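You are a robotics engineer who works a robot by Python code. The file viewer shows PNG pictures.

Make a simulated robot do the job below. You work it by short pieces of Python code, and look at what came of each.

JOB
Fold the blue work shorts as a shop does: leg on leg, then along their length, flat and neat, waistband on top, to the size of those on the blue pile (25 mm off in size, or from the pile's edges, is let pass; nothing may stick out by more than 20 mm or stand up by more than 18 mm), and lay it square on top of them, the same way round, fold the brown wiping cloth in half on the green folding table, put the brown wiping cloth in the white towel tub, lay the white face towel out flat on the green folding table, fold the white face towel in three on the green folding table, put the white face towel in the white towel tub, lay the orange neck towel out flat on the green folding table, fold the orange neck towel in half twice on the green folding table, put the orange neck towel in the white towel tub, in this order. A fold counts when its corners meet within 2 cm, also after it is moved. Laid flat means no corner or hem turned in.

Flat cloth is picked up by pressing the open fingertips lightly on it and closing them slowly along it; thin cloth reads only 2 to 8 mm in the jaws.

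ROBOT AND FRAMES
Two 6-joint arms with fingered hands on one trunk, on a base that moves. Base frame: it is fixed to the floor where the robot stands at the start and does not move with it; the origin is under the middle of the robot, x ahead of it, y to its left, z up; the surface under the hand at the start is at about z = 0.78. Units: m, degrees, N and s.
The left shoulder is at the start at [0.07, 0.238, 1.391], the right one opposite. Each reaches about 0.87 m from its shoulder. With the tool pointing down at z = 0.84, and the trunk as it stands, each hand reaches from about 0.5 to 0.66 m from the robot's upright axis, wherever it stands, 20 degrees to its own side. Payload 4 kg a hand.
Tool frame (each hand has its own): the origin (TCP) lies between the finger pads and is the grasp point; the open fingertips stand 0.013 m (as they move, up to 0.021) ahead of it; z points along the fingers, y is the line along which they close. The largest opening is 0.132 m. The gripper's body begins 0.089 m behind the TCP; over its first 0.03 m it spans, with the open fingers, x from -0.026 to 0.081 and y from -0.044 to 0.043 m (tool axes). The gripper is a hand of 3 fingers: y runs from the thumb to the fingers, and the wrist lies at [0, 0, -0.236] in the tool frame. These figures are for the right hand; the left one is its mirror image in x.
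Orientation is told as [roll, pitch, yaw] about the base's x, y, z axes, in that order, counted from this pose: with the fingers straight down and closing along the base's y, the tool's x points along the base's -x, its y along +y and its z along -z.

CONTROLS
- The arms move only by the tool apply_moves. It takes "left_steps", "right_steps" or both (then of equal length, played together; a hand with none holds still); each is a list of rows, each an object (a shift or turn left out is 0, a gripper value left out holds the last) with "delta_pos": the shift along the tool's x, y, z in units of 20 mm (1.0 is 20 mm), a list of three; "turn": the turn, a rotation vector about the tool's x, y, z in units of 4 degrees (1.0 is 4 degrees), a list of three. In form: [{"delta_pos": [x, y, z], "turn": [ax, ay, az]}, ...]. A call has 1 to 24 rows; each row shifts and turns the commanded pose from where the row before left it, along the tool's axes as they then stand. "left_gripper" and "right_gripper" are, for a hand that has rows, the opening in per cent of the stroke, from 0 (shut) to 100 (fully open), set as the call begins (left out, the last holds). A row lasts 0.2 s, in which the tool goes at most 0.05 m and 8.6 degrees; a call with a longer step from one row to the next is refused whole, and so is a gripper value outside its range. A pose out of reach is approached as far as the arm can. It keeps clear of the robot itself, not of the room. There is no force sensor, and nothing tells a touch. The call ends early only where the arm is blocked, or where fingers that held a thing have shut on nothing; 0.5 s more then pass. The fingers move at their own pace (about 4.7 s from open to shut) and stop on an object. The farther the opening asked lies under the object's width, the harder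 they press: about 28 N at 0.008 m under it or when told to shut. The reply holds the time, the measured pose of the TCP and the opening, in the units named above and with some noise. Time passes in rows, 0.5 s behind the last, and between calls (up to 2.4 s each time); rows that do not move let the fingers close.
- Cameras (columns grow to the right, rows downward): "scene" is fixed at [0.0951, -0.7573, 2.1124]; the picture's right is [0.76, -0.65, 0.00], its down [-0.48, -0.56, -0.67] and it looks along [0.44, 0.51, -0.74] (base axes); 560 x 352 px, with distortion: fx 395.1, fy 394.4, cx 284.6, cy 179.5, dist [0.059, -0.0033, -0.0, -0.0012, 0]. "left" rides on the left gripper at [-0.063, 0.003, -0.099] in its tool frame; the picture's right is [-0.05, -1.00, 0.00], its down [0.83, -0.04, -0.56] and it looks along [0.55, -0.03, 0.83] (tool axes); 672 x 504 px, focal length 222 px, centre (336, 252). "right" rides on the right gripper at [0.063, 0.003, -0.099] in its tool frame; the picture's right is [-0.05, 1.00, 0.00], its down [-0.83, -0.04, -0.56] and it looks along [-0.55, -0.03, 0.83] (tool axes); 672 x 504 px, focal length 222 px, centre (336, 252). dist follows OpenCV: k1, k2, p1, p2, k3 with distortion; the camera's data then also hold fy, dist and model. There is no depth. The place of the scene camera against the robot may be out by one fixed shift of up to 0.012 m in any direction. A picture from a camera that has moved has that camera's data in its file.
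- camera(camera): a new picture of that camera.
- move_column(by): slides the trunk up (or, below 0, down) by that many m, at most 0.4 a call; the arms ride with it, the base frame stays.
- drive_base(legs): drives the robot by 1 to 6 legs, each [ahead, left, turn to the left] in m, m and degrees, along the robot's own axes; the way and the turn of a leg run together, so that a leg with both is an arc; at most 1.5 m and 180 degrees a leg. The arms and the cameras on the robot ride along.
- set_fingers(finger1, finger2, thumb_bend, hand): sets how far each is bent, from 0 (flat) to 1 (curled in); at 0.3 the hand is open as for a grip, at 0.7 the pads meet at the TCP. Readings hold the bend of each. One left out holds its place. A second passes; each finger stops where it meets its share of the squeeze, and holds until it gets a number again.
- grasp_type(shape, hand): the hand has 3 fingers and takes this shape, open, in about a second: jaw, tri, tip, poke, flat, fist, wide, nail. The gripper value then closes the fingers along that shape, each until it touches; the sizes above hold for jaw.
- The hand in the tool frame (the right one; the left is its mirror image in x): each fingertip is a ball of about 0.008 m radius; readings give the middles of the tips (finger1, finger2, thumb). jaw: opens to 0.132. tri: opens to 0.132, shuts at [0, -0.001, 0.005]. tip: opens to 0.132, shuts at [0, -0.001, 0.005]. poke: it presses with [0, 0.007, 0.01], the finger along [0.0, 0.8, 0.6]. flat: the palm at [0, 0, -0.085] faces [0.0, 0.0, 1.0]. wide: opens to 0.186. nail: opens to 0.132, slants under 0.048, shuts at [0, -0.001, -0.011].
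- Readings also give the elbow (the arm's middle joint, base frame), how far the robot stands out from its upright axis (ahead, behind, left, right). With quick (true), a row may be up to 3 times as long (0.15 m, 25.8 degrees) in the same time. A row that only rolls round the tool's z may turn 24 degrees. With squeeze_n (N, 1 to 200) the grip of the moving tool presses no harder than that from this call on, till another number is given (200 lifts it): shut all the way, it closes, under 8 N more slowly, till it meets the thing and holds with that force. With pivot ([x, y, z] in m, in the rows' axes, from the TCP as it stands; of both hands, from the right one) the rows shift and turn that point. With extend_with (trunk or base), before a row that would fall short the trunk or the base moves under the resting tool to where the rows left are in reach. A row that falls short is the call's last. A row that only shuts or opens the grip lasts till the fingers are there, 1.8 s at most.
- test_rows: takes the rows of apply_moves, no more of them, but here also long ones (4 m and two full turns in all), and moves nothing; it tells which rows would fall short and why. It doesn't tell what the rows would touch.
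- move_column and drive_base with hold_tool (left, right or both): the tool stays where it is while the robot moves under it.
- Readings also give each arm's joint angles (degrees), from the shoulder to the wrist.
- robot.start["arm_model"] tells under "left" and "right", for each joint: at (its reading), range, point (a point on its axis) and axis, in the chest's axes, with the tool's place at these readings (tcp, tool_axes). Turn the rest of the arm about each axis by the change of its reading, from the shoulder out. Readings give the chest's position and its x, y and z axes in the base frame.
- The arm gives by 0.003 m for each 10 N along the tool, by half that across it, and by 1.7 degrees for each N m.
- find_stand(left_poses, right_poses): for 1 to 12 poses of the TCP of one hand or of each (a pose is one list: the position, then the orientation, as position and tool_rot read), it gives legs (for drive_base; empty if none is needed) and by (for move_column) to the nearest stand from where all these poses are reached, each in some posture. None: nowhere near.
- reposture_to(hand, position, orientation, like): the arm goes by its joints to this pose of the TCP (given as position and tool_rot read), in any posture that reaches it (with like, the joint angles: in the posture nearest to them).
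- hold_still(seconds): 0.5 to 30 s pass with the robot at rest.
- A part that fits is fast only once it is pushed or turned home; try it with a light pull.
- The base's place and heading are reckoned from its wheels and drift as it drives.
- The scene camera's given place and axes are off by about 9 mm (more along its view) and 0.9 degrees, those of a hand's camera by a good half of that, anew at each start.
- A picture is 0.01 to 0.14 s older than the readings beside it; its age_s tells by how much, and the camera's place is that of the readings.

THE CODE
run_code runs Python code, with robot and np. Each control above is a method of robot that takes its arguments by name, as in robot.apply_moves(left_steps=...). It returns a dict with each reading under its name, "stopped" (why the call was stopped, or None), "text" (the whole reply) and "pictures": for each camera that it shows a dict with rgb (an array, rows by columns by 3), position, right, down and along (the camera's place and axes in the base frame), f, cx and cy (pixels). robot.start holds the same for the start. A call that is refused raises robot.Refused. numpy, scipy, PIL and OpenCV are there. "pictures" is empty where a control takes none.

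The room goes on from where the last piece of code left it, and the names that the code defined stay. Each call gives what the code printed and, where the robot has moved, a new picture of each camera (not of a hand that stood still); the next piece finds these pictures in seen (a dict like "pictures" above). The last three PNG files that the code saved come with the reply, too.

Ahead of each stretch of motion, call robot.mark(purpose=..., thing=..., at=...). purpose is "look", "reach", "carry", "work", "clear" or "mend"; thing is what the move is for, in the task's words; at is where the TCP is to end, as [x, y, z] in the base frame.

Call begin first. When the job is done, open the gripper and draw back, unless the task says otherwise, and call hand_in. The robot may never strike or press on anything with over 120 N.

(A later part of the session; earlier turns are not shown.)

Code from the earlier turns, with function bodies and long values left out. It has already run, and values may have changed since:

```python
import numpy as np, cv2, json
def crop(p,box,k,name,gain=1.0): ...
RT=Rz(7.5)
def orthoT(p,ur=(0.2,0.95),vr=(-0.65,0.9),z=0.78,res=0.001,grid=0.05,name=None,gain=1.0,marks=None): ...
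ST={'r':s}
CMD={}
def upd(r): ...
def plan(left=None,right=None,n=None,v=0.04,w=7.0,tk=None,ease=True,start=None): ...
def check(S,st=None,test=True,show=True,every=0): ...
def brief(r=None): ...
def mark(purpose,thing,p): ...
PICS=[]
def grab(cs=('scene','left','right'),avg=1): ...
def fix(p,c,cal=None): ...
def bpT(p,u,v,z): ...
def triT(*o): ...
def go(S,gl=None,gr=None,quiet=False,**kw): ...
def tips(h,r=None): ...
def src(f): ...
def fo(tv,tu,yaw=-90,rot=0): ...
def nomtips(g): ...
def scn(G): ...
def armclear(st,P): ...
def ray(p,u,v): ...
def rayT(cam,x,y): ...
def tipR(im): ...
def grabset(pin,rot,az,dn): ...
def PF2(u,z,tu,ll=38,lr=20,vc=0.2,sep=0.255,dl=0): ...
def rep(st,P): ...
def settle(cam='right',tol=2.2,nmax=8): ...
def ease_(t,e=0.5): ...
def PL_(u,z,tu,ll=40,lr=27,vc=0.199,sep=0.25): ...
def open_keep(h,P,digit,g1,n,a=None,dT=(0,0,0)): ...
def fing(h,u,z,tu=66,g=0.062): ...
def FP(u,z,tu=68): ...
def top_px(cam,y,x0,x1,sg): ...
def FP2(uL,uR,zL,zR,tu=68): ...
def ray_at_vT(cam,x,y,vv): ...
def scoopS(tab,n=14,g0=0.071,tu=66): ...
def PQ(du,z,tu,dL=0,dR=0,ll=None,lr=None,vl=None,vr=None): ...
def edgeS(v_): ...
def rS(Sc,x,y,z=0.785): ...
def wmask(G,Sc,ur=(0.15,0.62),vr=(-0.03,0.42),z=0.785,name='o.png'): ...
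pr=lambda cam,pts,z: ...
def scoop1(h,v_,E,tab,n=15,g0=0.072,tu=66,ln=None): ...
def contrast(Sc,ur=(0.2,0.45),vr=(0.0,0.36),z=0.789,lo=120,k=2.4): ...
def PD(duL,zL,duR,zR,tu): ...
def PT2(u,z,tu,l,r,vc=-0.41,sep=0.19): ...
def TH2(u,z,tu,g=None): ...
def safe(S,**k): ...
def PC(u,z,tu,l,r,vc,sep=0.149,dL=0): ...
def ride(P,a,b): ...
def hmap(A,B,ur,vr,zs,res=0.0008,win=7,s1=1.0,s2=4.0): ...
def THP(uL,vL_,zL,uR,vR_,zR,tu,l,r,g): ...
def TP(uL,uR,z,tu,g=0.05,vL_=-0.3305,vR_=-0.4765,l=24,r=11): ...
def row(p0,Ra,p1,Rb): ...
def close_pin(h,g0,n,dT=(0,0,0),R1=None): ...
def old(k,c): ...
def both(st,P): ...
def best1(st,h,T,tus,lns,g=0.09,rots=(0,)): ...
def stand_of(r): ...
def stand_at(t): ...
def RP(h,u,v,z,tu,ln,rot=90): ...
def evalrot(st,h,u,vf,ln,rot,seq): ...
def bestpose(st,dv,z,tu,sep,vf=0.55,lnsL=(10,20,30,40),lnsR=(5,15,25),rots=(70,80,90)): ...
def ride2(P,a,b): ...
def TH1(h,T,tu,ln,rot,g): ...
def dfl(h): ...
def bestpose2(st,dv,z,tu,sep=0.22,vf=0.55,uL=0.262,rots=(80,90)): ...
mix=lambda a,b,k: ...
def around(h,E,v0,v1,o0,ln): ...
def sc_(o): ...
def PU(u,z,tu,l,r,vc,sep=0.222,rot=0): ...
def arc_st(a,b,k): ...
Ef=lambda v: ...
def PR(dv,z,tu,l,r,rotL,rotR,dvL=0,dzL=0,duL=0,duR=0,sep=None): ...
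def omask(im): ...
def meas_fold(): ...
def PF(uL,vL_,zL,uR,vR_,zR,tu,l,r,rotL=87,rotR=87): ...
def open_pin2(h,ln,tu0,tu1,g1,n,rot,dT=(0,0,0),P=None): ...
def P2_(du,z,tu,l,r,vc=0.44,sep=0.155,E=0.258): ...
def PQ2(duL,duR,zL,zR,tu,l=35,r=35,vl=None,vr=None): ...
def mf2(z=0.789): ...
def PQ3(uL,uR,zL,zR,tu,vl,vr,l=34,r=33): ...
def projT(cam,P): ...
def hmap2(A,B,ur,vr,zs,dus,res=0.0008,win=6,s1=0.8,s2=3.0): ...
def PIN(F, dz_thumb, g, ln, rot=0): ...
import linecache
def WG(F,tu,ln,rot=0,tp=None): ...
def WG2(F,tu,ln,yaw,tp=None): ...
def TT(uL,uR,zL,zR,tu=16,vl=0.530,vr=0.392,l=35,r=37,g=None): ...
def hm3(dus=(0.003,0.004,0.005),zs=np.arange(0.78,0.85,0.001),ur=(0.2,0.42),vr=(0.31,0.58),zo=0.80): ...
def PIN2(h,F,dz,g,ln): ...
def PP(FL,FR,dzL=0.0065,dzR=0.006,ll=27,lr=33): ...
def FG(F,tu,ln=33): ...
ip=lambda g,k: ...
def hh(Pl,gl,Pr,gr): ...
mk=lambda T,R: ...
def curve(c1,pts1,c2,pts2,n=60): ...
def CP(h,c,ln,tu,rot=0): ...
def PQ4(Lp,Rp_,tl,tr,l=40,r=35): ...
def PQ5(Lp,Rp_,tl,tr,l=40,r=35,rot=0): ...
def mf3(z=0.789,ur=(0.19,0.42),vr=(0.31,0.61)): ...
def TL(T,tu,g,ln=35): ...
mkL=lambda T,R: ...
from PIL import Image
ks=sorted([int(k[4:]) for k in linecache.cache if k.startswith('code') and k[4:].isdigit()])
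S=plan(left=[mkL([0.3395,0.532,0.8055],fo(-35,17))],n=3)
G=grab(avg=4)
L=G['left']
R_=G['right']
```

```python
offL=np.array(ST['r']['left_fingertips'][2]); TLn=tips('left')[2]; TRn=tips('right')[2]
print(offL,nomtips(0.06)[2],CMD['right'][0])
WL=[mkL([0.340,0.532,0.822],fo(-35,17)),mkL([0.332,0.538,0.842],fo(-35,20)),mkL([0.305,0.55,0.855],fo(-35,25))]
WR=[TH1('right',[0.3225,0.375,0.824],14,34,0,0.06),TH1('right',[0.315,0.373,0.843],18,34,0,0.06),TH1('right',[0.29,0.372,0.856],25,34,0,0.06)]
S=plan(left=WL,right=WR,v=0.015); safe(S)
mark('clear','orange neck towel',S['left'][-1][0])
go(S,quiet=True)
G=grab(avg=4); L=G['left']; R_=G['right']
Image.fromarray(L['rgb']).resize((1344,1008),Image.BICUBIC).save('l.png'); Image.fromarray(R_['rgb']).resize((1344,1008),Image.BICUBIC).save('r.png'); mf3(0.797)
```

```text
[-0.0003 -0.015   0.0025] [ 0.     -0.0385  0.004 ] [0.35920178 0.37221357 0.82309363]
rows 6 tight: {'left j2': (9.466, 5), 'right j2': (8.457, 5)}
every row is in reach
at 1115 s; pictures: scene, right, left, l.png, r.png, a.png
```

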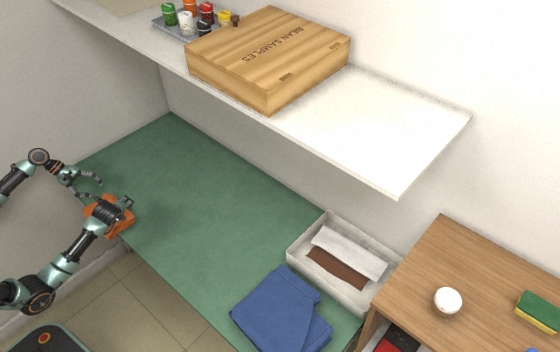

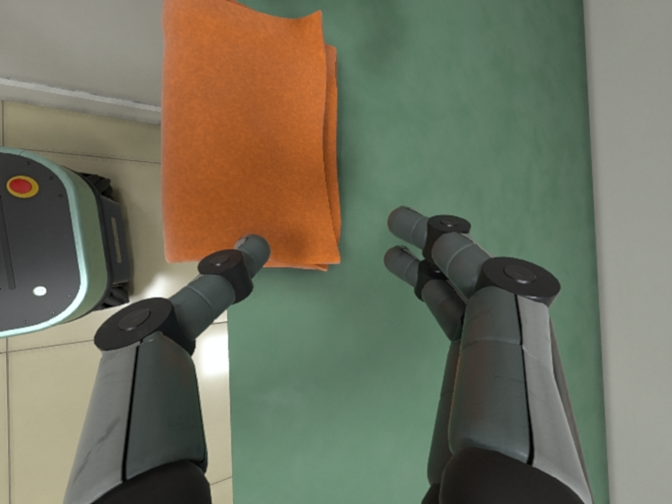

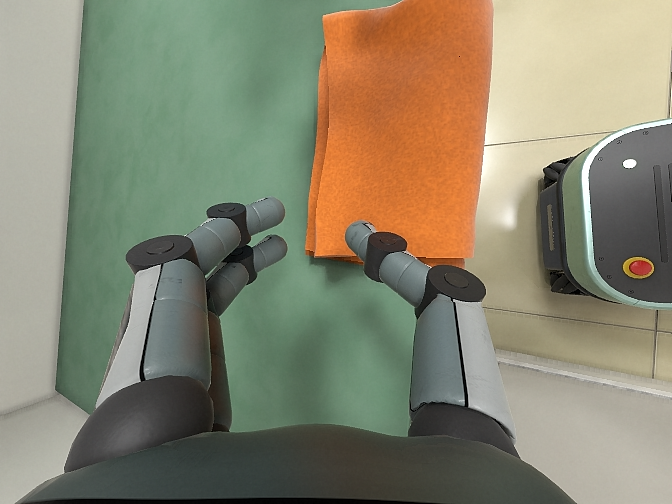

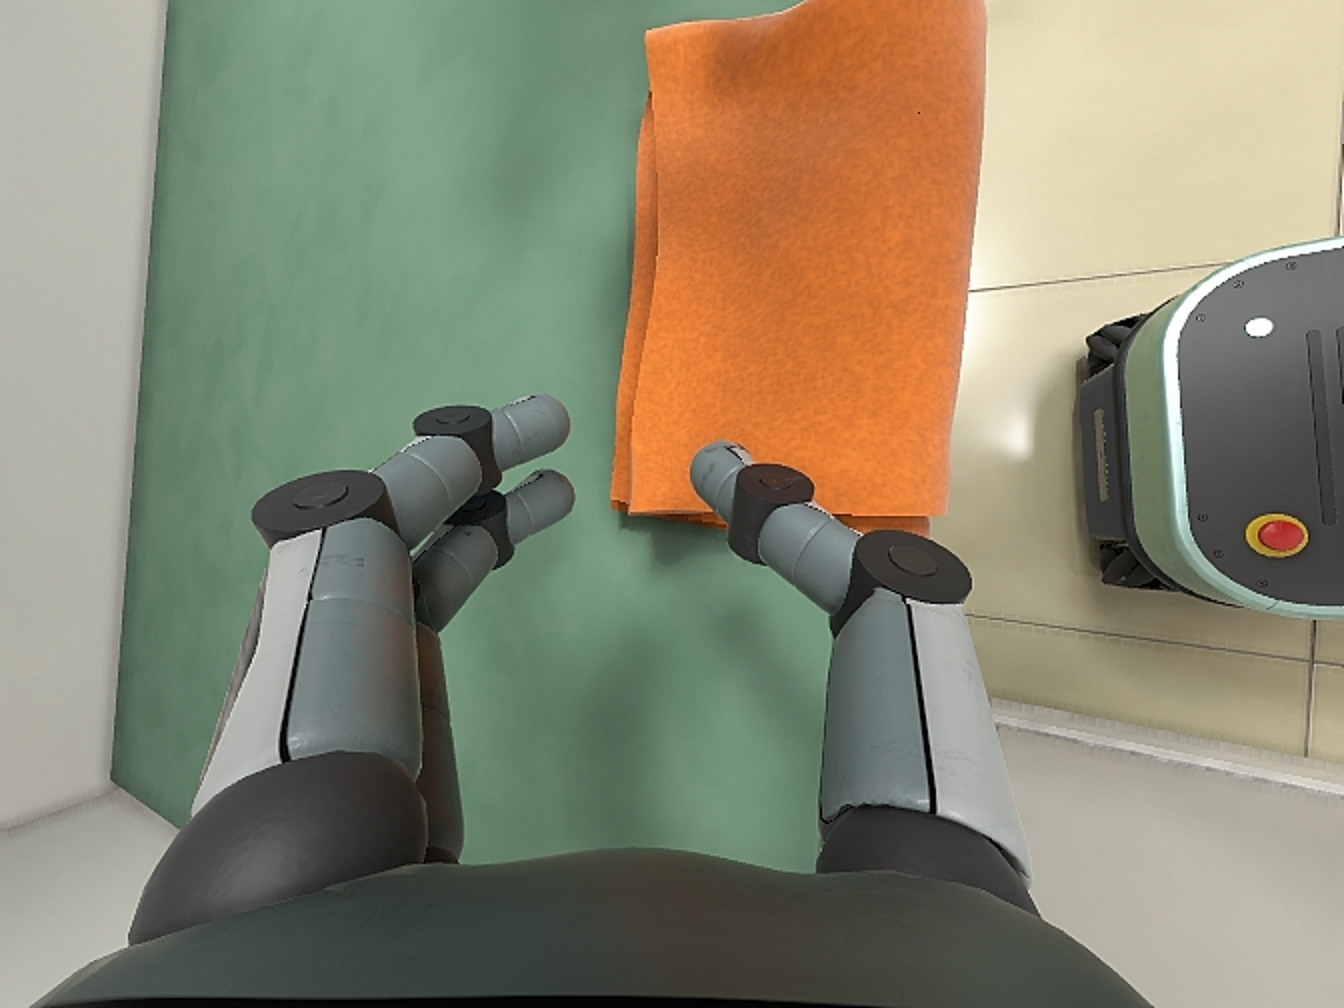

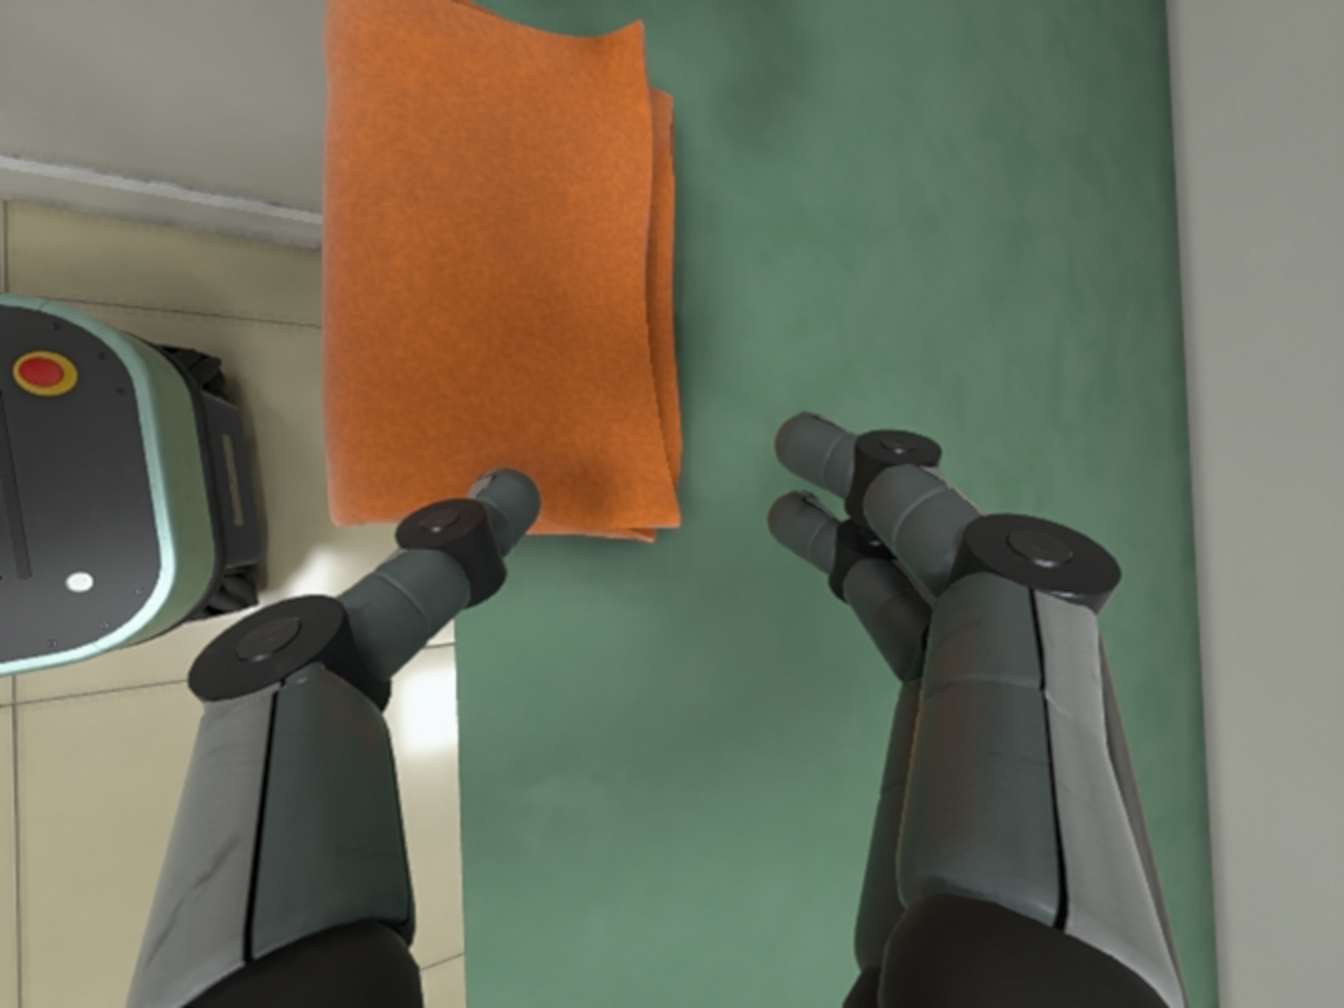

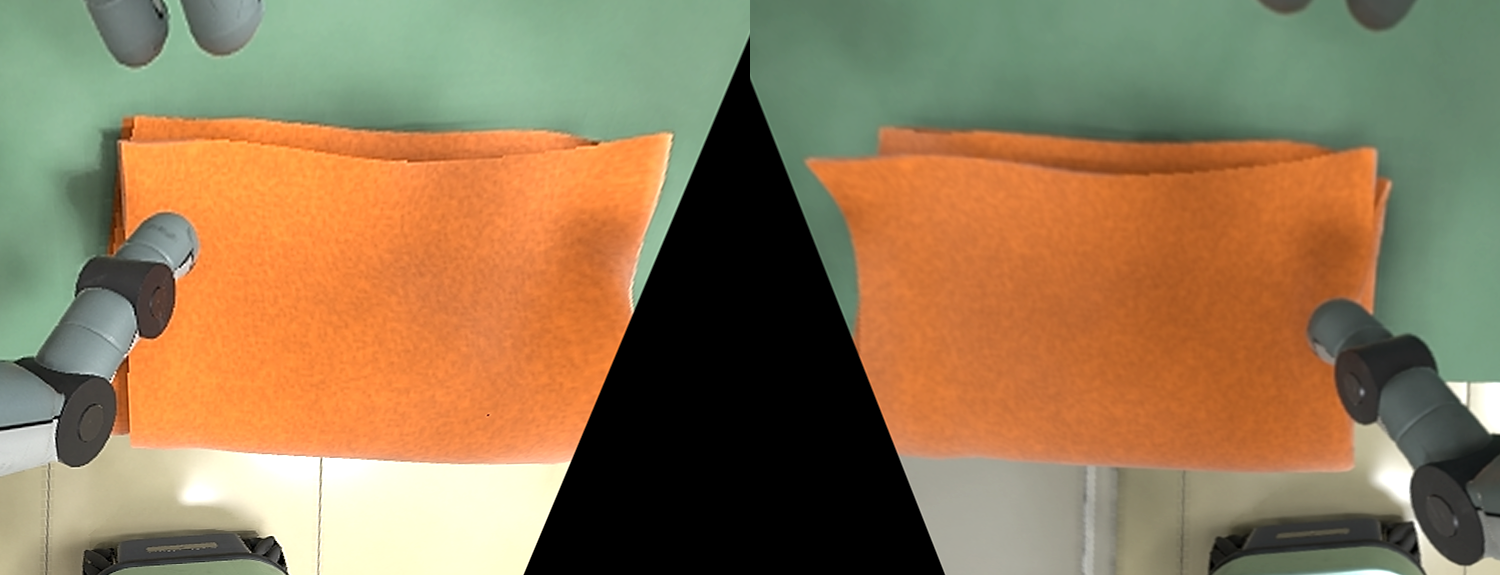

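```python
crop(L,(290,220,370,290),12,'a.png',gain=1.1); crop(R_,(280,0,360,70),12,'b.png',gain=1.5)
for nm,a,b in (('D',(315,257),(320.5,10)),('C',(306,250),(336,47)),('right top',(323,15.5),(340,263))):
    print(nm,triT((L,*a),(R_,*b)))
print('B',pr(L,[(305.5,255)],0.791),'right base',pr(R_,[(327,271)],0.787))
```

```text
D (array([0.3487, 0.5625, 0.8192]), array([0.0016, 0.0016]))
C (array([0.3697, 0.5569, 0.7992]), array([0.0011, 0.0011]))
right top (array([0.3564, 0.3602, 0.8112]), array([0.0014, 0.0014]))
B [[0.376, 0.562]] right base [[0.352, 0.352]]
at 1115 s; pictures: a.png, b.png
```

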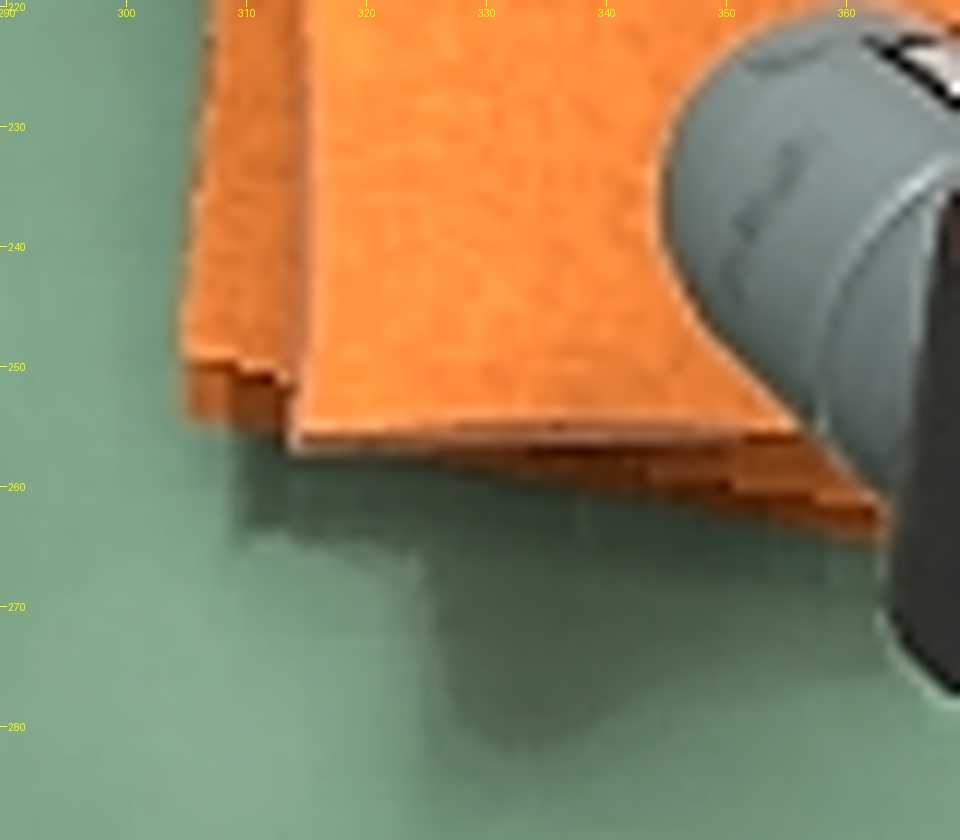

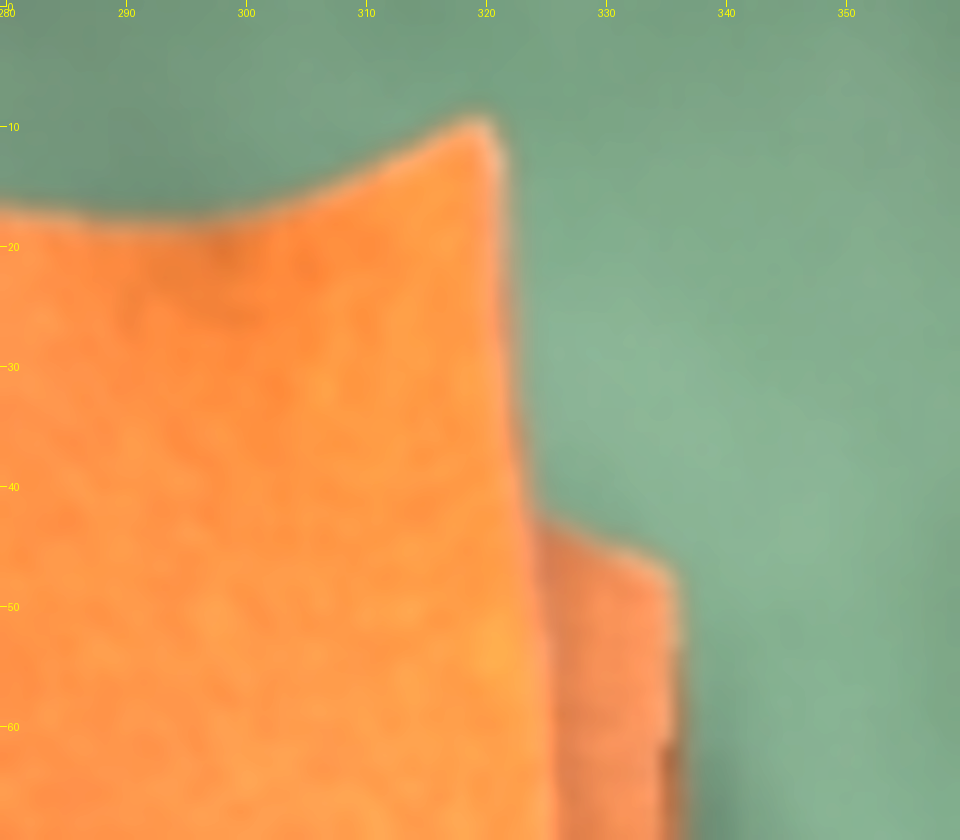

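```python
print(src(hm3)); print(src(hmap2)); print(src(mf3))
hm3()
```

```text
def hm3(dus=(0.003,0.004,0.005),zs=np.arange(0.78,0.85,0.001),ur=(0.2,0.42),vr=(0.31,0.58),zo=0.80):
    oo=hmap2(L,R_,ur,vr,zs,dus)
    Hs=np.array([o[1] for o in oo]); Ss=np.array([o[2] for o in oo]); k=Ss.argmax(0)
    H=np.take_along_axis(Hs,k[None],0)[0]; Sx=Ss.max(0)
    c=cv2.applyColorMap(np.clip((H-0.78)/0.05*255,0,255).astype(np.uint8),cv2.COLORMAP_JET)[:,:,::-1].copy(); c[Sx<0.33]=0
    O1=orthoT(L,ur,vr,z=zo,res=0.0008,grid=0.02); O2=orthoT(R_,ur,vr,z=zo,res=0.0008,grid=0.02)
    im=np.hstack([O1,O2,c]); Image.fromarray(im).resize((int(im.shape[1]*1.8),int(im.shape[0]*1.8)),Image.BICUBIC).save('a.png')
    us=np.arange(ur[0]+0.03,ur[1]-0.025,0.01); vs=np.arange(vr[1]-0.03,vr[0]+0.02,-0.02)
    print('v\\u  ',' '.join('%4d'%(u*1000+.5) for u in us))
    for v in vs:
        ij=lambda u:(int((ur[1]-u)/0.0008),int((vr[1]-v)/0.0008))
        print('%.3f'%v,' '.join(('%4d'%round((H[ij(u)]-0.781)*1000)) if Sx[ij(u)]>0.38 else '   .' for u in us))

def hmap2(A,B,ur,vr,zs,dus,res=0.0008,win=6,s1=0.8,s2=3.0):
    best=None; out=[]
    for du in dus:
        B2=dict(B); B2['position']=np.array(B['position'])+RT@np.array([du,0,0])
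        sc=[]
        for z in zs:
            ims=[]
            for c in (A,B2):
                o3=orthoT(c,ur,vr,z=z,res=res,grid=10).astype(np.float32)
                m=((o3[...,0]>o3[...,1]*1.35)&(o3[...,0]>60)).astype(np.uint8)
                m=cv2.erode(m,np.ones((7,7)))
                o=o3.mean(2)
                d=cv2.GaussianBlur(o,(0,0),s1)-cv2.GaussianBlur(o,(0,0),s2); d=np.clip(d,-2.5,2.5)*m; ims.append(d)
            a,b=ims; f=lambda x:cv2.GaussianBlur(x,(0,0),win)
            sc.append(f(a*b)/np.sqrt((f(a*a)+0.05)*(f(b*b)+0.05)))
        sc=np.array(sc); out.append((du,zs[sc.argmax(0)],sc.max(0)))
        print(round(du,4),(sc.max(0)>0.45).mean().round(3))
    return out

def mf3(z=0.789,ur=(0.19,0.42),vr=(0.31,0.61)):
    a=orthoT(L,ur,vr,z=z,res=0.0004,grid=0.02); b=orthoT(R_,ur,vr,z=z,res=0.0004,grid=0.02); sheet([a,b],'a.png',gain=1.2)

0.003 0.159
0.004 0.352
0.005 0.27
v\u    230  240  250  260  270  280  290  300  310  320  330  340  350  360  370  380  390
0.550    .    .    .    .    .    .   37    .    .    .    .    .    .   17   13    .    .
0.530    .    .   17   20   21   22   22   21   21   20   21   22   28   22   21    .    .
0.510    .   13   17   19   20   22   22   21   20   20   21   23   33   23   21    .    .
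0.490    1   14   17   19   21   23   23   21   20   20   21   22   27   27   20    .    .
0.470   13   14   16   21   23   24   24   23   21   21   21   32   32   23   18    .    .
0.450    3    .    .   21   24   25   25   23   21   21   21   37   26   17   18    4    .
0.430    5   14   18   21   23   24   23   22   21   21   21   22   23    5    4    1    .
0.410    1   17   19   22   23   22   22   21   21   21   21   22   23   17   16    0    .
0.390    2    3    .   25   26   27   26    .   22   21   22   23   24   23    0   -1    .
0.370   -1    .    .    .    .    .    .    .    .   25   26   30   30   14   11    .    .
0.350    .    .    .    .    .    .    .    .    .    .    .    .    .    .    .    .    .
at 1115 s; pictures: a.png
```

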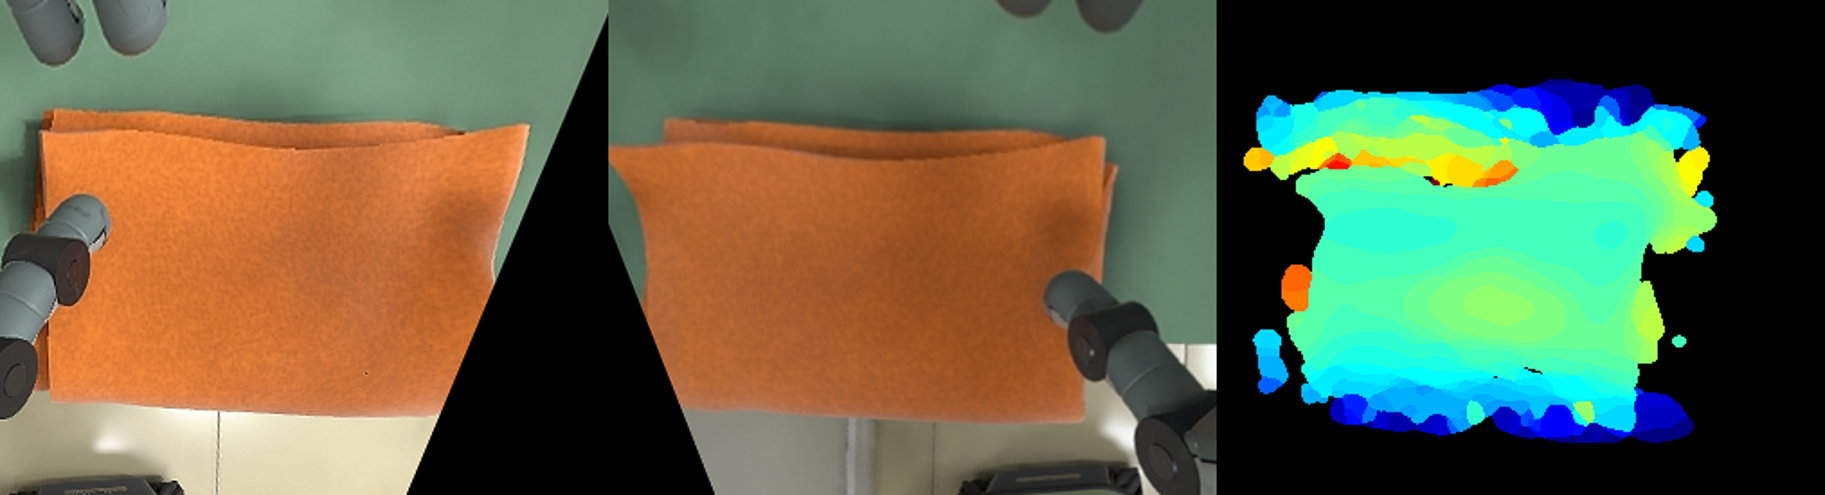

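```python
r=upd(robot.hold_still(seconds=2))
G=grab(avg=4); L=G['left']; R_=G['right']
crop(L,(290,220,370,290),12,'a.png',gain=1.1); crop(R_,(250,0,360,80),9,'b.png',gain=1.5); crop(G['scene'],(70,180,150,250),12,'c.png',gain=1.2)
```

```text
at 1117 s; pictures: scene, a.png, b.png, c.png
```

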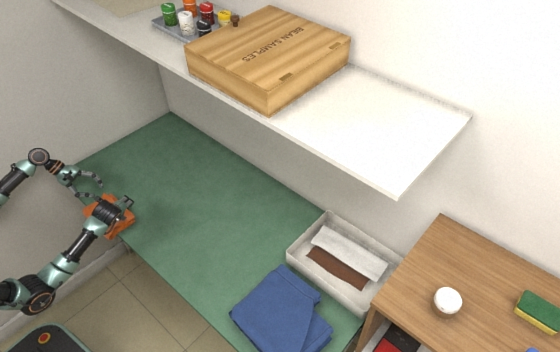

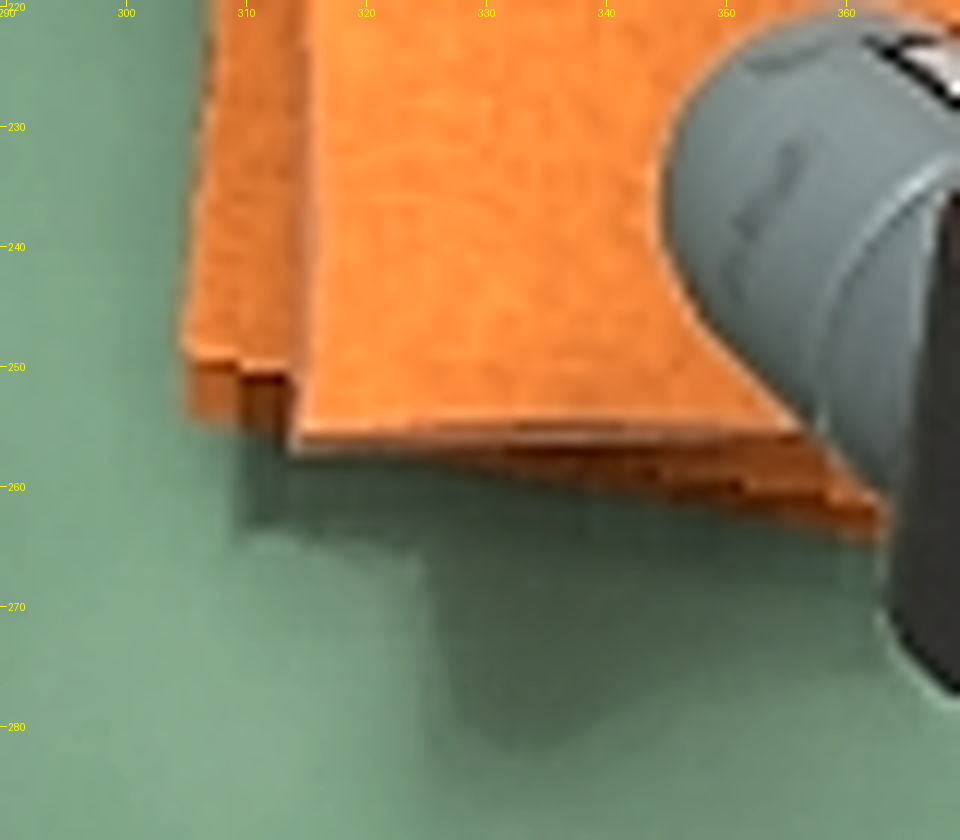

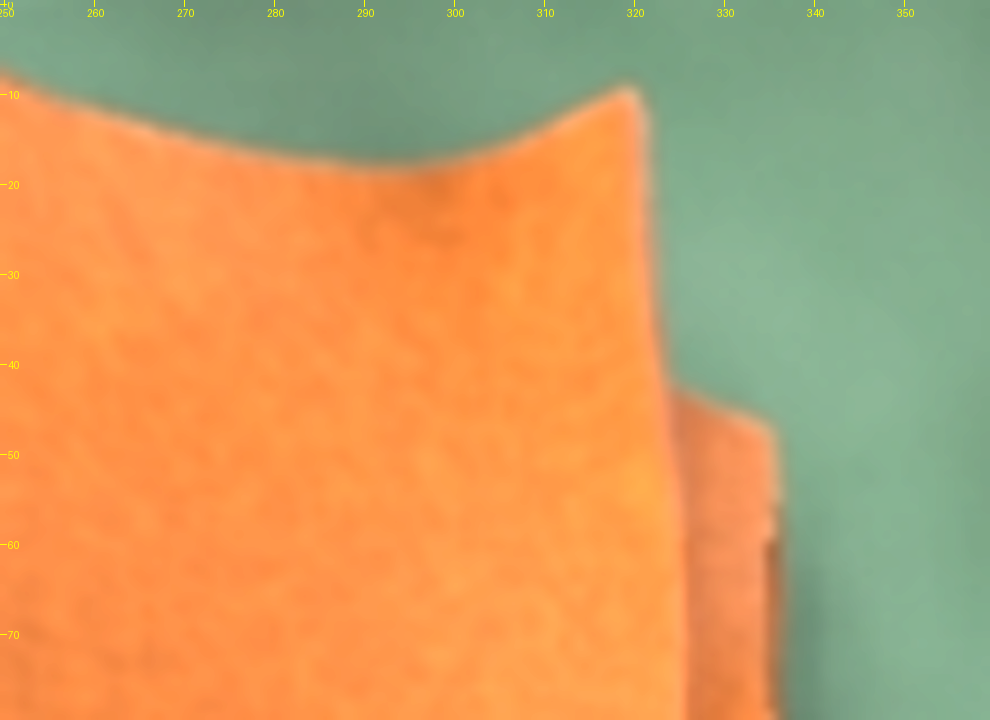

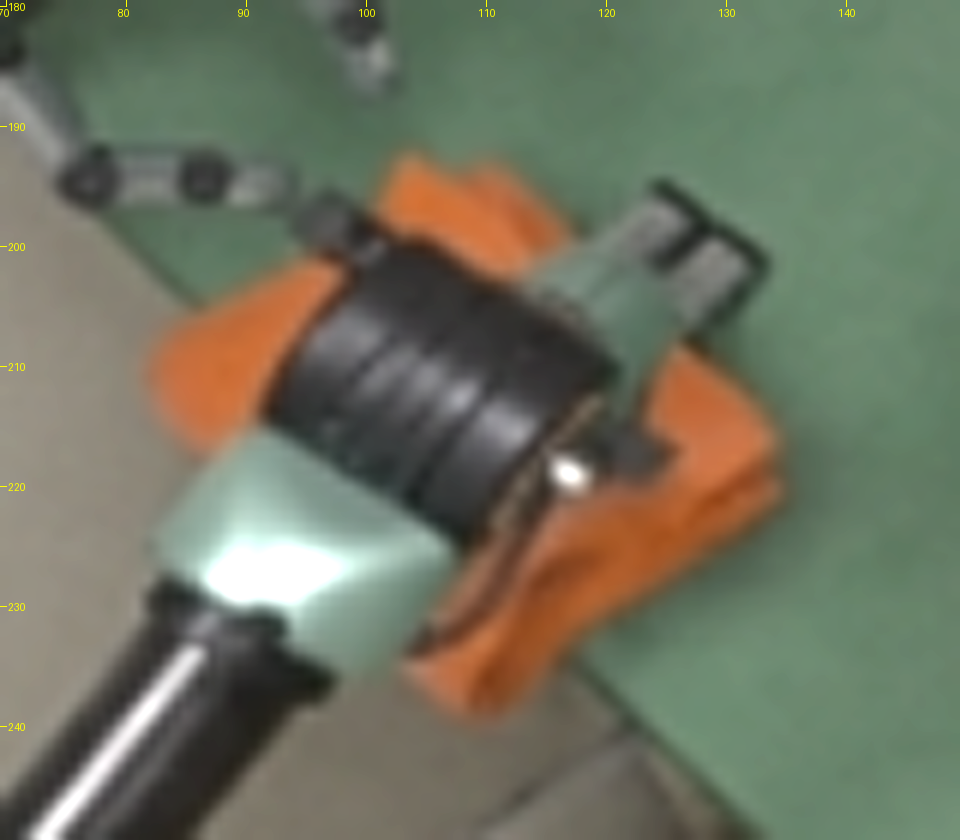

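```python
print([(k,round(PICS[k][0],1)) for k in range(len(PICS)-14,len(PICS))])
def tex(c,z,ur=(0.22,0.40),vr=(0.35,0.58),res=0.0005):
    o3=orthoT(c,ur,vr,z=z,res=res,grid=10).astype(np.float32)
    m=((o3[...,0]>o3[...,1]*1.35)&(o3[...,0]>60)).astype(np.uint8); m=cv2.erode(m,np.ones((9,9)))
    o=o3.mean(2); d=cv2.GaussianBlur(o,(0,0),1.2)-cv2.GaussianBlur(o,(0,0),5); return np.clip(d,-2.5,2.5)*m
def slide(c1,c2,z,pts,ur=(0.22,0.40),vr=(0.35,0.58),res=0.0005,hw=26,sr=36):
    a=np.pad(tex(c1,z,ur,vr,res),80); b=np.pad(tex(c2,z,ur,vr,res),80)
    for u,v in pts:
        i=int((ur[1]-u)/res)+80; j=int((vr[1]-v)/res)+80
        m=cv2.matchTemplate(b[i-hw-sr:i+hw+sr,j-hw-sr:j+hw+sr],a[i-hw:i+hw,j-hw:j+hw],cv2.TM_CCOEFF_NORMED)
        y,x=np.unravel_index(m.argmax(),m.shape); print((u,v),'du',round(-(y-sr)*res*1000,1),'dv',round(-(x-sr)*res*1000,1),'score',m.max().round(2))
n=len(PICS)
c_hold=old(n-4,'left'); c_thumb=old(n-3,'left'); c_now=old(n-1,'left')
pts=[(0.30,0.50),(0.32,0.50),(0.28,0.50),(0.30,0.46),(0.32,0.45),(0.30,0.42)]
print('hold->thumb'); slide(c_hold,c_thumb,0.802,pts)
print('thumb->now'); slide(c_thumb,c_now,0.802,pts)
for z in(0.803,0.81,0.819,0.825): print(z,pr(c_thumb,[(318.5,285)],z),pr(c_now,[(314,256.5)],z))
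print('C',pr(c_thumb,[(308.5,276.5)],0.799),pr(c_now,[(305,249)],0.799),'B',pr(c_thumb,[(305.5,284)],0.791),pr(c_now,[(305.3,254.5)],0.791))
```

```text
[(330, 1088.7), (331, 1090.9), (332, 1094.4), (333, 1099.8), (334, 1102.1), (335, 1103.9), (336, 1105.2), (337, 1106.3), (338, 1109.6), (339, 1111.4), (340, 1111.4), (341, 1113.7), (342, 1115.4), (343, 1117.4)]
hold->thumb
(0.3, 0.5) du -3.0 dv -1.5 score 0.92
(0.32, 0.5) du -3.0 dv -1.5 score 0.88
(0.28, 0.5) du -3.0 dv -1.0 score 0.92
(0.3, 0.46) du -2.0 dv -1.5 score 0.9
(0.32, 0.45) du -1.5 dv -0.5 score 0.61
(0.3, 0.42) du -1.0 dv -1.0 score 0.82
thumb->now
(0.3, 0.5) du -3.5 dv 0.0 score 0.76
(0.32, 0.5) du -3.5 dv 0.5 score 0.8
(0.28, 0.5) du -3.5 dv 0.0 score 0.71
(0.3, 0.46) du -1.5 dv -0.5 score 0.83
(0.32, 0.45) du -2.0 dv 0.0 score 0.87
(0.3, 0.42) du -1.5 dv -1.0 score 0.9
0.803 [[0.364, 0.56]] [[0.36, 0.563]]
0.81 [[0.362, 0.559]] [[0.357, 0.562]]
0.819 [[0.358, 0.557]] [[0.352, 0.562]]
0.825 [[0.356, 0.557]] [[0.348, 0.562]]
C [[0.372, 0.555]] [[0.372, 0.556]] B [[0.377, 0.561]] [[0.376, 0.561]]
at 1117 s; pictures: none, as the robot has not moved
```

```python
Ws=[mkL([0.322,0.551,0.826],fo(-35,22)),mkL([0.335,0.552,0.813],fo(-35,20)),mkL([0.346,0.553,0.808],fo(-35,20)),mkL([0.352,0.554,0.8015],fo(-35,20))]
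S=plan(left=Ws,v=0.012); safe(S)
mark('mend','orange neck towel: smooth the curled corner',S['left'][-1][0])
go(S,quiet=True); dfl('left')
G=grab(avg=4); L=G['left']; R_=G['right']
crop(L,(290,190,410,300),8,'a.png',gain=1.1); crop(R_,(250,0,380,90),8,'b.png',gain=1.5)
```

```text
rows 8 tight: {'left j2': (9.692, 0)}
every row is in reach
left dp [-0.6 -0.2  1.7] tips [[0.3941, 0.5428, 0.8241], [0.3998, 0.5624, 0.8105], [0.3496, 0.5537, 0.8011]] bend [0.55, 0.55, 0.65] thumb tool [0.0004, -0.0174, 0.0037]
at 1119 s; pictures: scene, left, a.png, b.png
```

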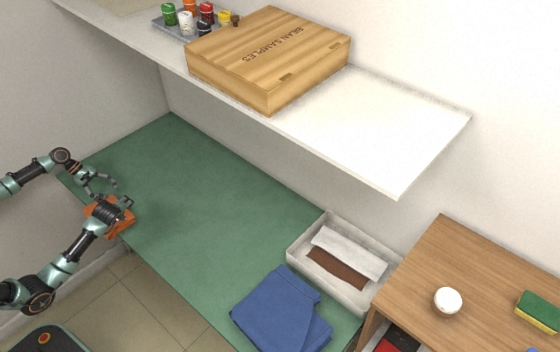

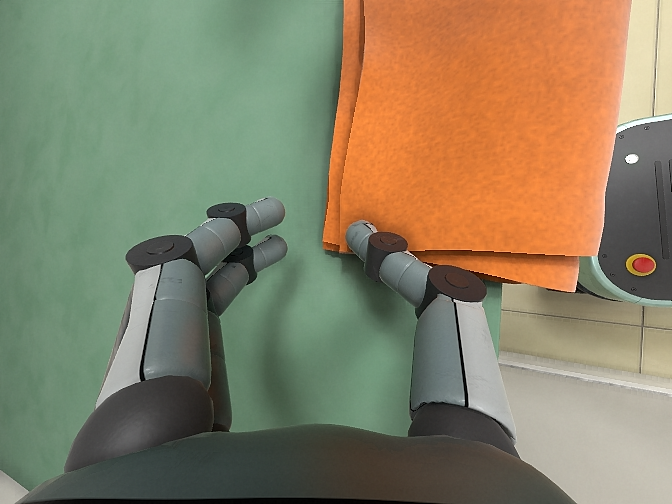

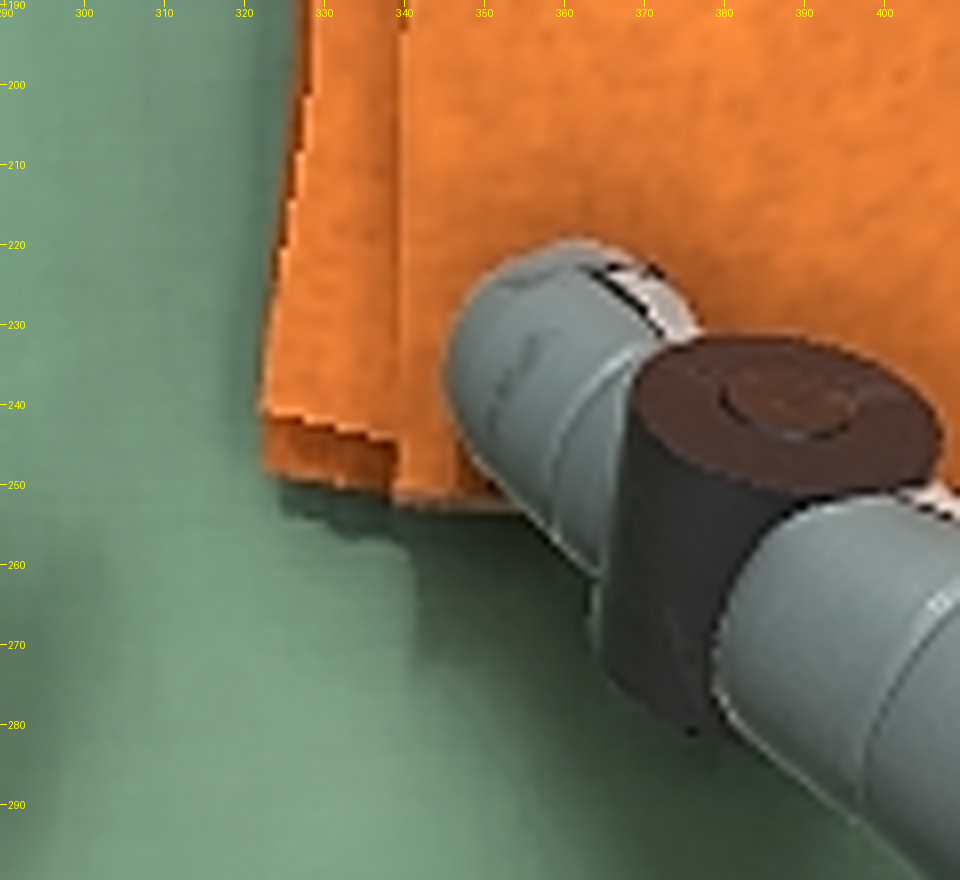

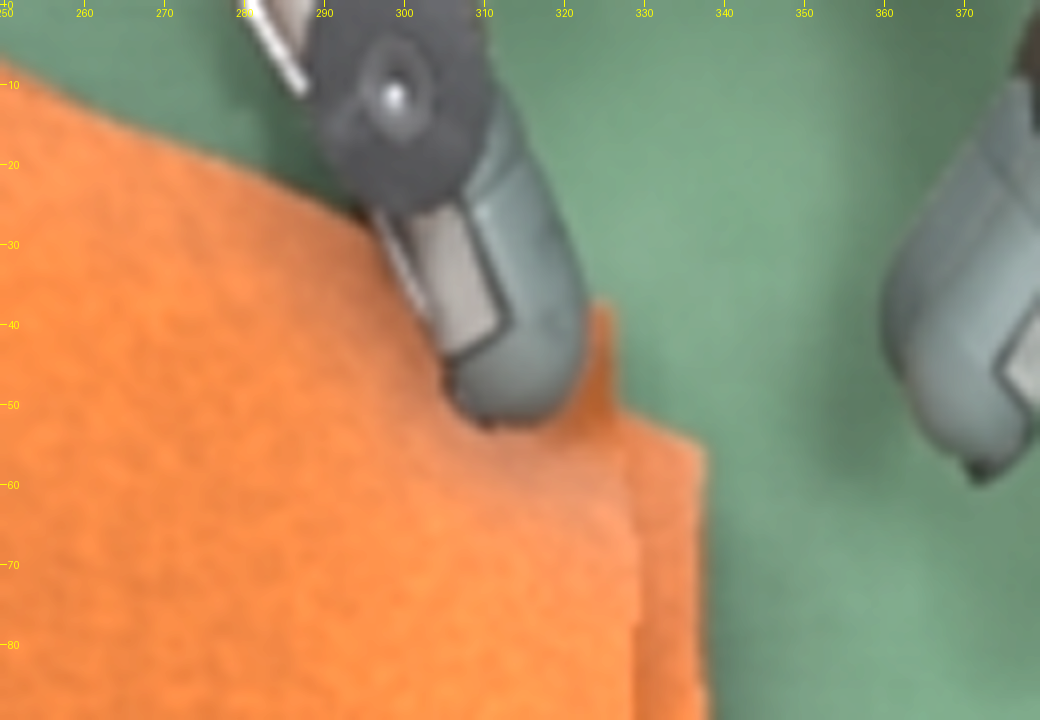

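```python
print('D',triT((L,338.7,252),(R_,325,37)),'C',triT((L,322,241),(R_,337.5,55)),'B',pr(L,[(322.3,248)],0.789))
Lp_,Rp_=L,R_
S=plan(left=[mkL([0.353,0.554,0.812],fo(-35,20)),mkL([0.345,0.556,0.836],fo(-35,21))],v=0.012); safe(S)
go(S,quiet=True)
G=grab(avg=4); L=G['left']; R_=G['right']
crop(L,(290,190,410,300),8,'a.png',gain=1.1); crop(R_,(250,0,380,90),8,'b.png',gain=1.5)
slide(c_now,L,0.802,pts)
```

```text
D (array([0.3608, 0.5633, 0.7988]), array([0.0028, 0.0028])) C (array([0.3746, 0.5565, 0.7926]), array([0.0021, 0.0021])) B [[0.378, 0.561]]
rows 4 tight: {}
every row is in reach
(0.3, 0.5) du 0.5 dv 0.5 score 0.91
(0.32, 0.5) du 1.0 dv 0.5 score 0.94
(0.28, 0.5) du 0.5 dv 0.5 score 0.91
(0.3, 0.46) du 0.0 dv 0.0 score 0.87
(0.32, 0.45) du 0.5 dv 0.0 score 0.95
(0.3, 0.42) du 0.0 dv 0.0 score 0.9
at 1121 s; pictures: scene, left, a.png, b.png
```

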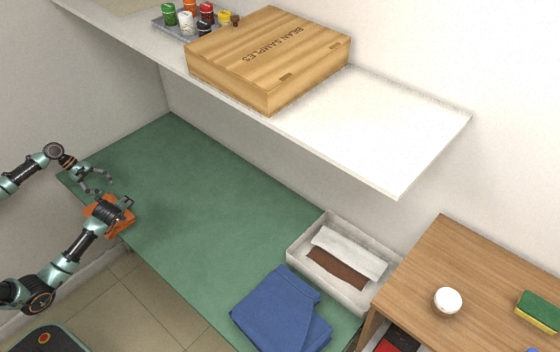

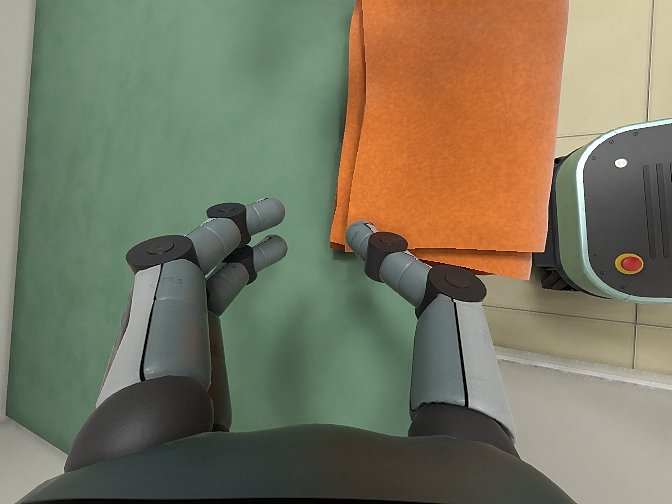

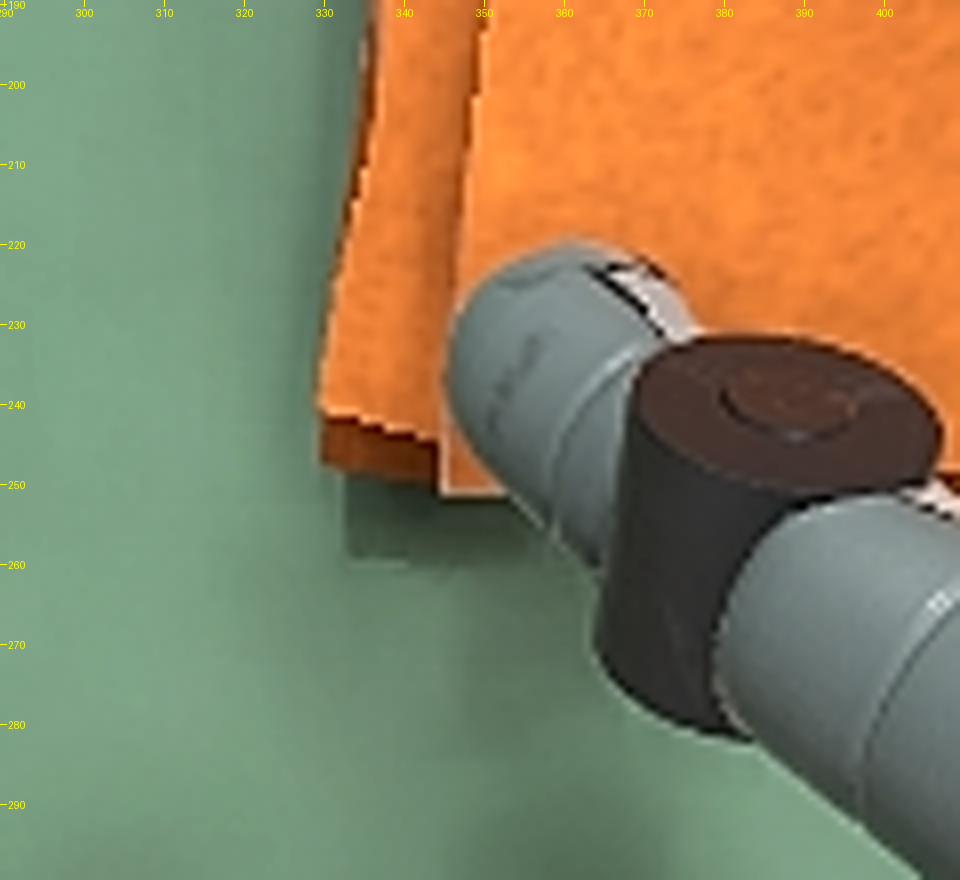

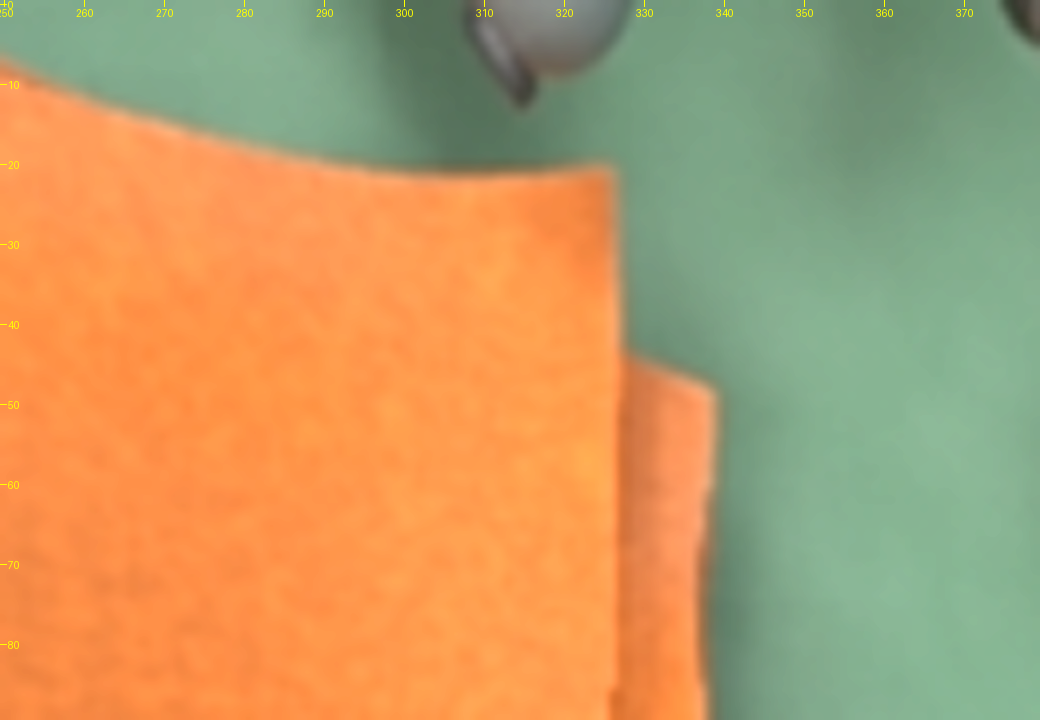

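```python
print('D',triT((L,344.3,251.3),(R_,326,20)),'C',triT((L,329,241),(R_,339,48.5)),'B',pr(L,[(329.5,247.5)],0.791))
print('L only D',pr(L,[(344.3,251.3)],0.811),'C',pr(L,[(329,241)],0.797))
print('R only D',pr(R_,[(326,20)],0.811),'C',pr(R_,[(339,48.5)],0.797))
print(RT.T@(np.array(L['position'])) if False else '', L['position'], R_['position'])
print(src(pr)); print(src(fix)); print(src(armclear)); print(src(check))
```

```text
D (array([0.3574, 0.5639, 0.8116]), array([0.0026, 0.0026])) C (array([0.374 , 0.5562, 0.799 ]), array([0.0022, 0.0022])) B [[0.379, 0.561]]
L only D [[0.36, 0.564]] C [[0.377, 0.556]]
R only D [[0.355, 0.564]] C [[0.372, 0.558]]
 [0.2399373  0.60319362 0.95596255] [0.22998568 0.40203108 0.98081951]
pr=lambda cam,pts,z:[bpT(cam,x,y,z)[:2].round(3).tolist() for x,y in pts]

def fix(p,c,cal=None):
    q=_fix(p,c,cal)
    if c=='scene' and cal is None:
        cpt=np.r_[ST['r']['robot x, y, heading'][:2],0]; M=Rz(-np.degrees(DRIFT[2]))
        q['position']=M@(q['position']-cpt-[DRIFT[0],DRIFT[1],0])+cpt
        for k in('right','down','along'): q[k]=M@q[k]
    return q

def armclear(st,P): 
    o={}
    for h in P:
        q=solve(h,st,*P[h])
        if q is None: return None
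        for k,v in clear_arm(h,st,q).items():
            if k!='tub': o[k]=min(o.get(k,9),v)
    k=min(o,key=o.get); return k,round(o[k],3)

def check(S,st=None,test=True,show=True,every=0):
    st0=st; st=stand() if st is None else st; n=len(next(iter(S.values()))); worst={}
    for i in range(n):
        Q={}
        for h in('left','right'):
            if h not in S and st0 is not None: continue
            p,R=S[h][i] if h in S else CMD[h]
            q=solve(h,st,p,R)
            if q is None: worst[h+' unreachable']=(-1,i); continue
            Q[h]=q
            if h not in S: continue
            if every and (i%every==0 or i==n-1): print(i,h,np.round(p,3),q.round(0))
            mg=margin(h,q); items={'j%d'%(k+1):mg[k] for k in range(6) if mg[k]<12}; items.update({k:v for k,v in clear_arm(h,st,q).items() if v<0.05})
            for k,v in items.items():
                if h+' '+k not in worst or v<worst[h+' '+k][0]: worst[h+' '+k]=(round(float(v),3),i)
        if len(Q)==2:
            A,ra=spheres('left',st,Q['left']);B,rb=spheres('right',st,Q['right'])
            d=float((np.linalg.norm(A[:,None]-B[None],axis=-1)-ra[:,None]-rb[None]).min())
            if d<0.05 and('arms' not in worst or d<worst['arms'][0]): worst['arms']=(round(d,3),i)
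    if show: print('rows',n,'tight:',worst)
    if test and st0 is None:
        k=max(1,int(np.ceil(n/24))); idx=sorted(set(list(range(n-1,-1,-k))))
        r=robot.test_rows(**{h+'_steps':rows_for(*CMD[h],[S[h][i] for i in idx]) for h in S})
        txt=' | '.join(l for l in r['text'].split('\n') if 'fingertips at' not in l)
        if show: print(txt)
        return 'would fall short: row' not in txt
at 1121 s; pictures: none, as the robot has not moved
```

```python
n=len(PICS); cs=[old(k,'left') for k in (341,343,344,345)]
ims=[]
for c,(x0,y0) in zip(cs,[(490,270),(420,225),(540,225),(490,225)]):
    ims.append(cv2.resize(c['rgb'][y0:y0+75,x0:x0+80],None,fx=8,fy=8,interpolation=cv2.INTER_CUBIC))
    print((RT.T@(np.array(c['position'])-0)).round(3) if False else np.round(c['position'],3))
im=np.vstack([np.hstack(ims[:2]),np.hstack(ims[2:])]); Image.fromarray(im).save('a.png')
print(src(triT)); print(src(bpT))
```

```text
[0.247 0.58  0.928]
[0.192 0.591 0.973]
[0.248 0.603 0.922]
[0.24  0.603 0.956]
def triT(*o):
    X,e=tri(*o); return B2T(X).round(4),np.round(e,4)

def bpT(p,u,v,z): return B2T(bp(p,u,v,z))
at 1121 s; pictures: a.png
```

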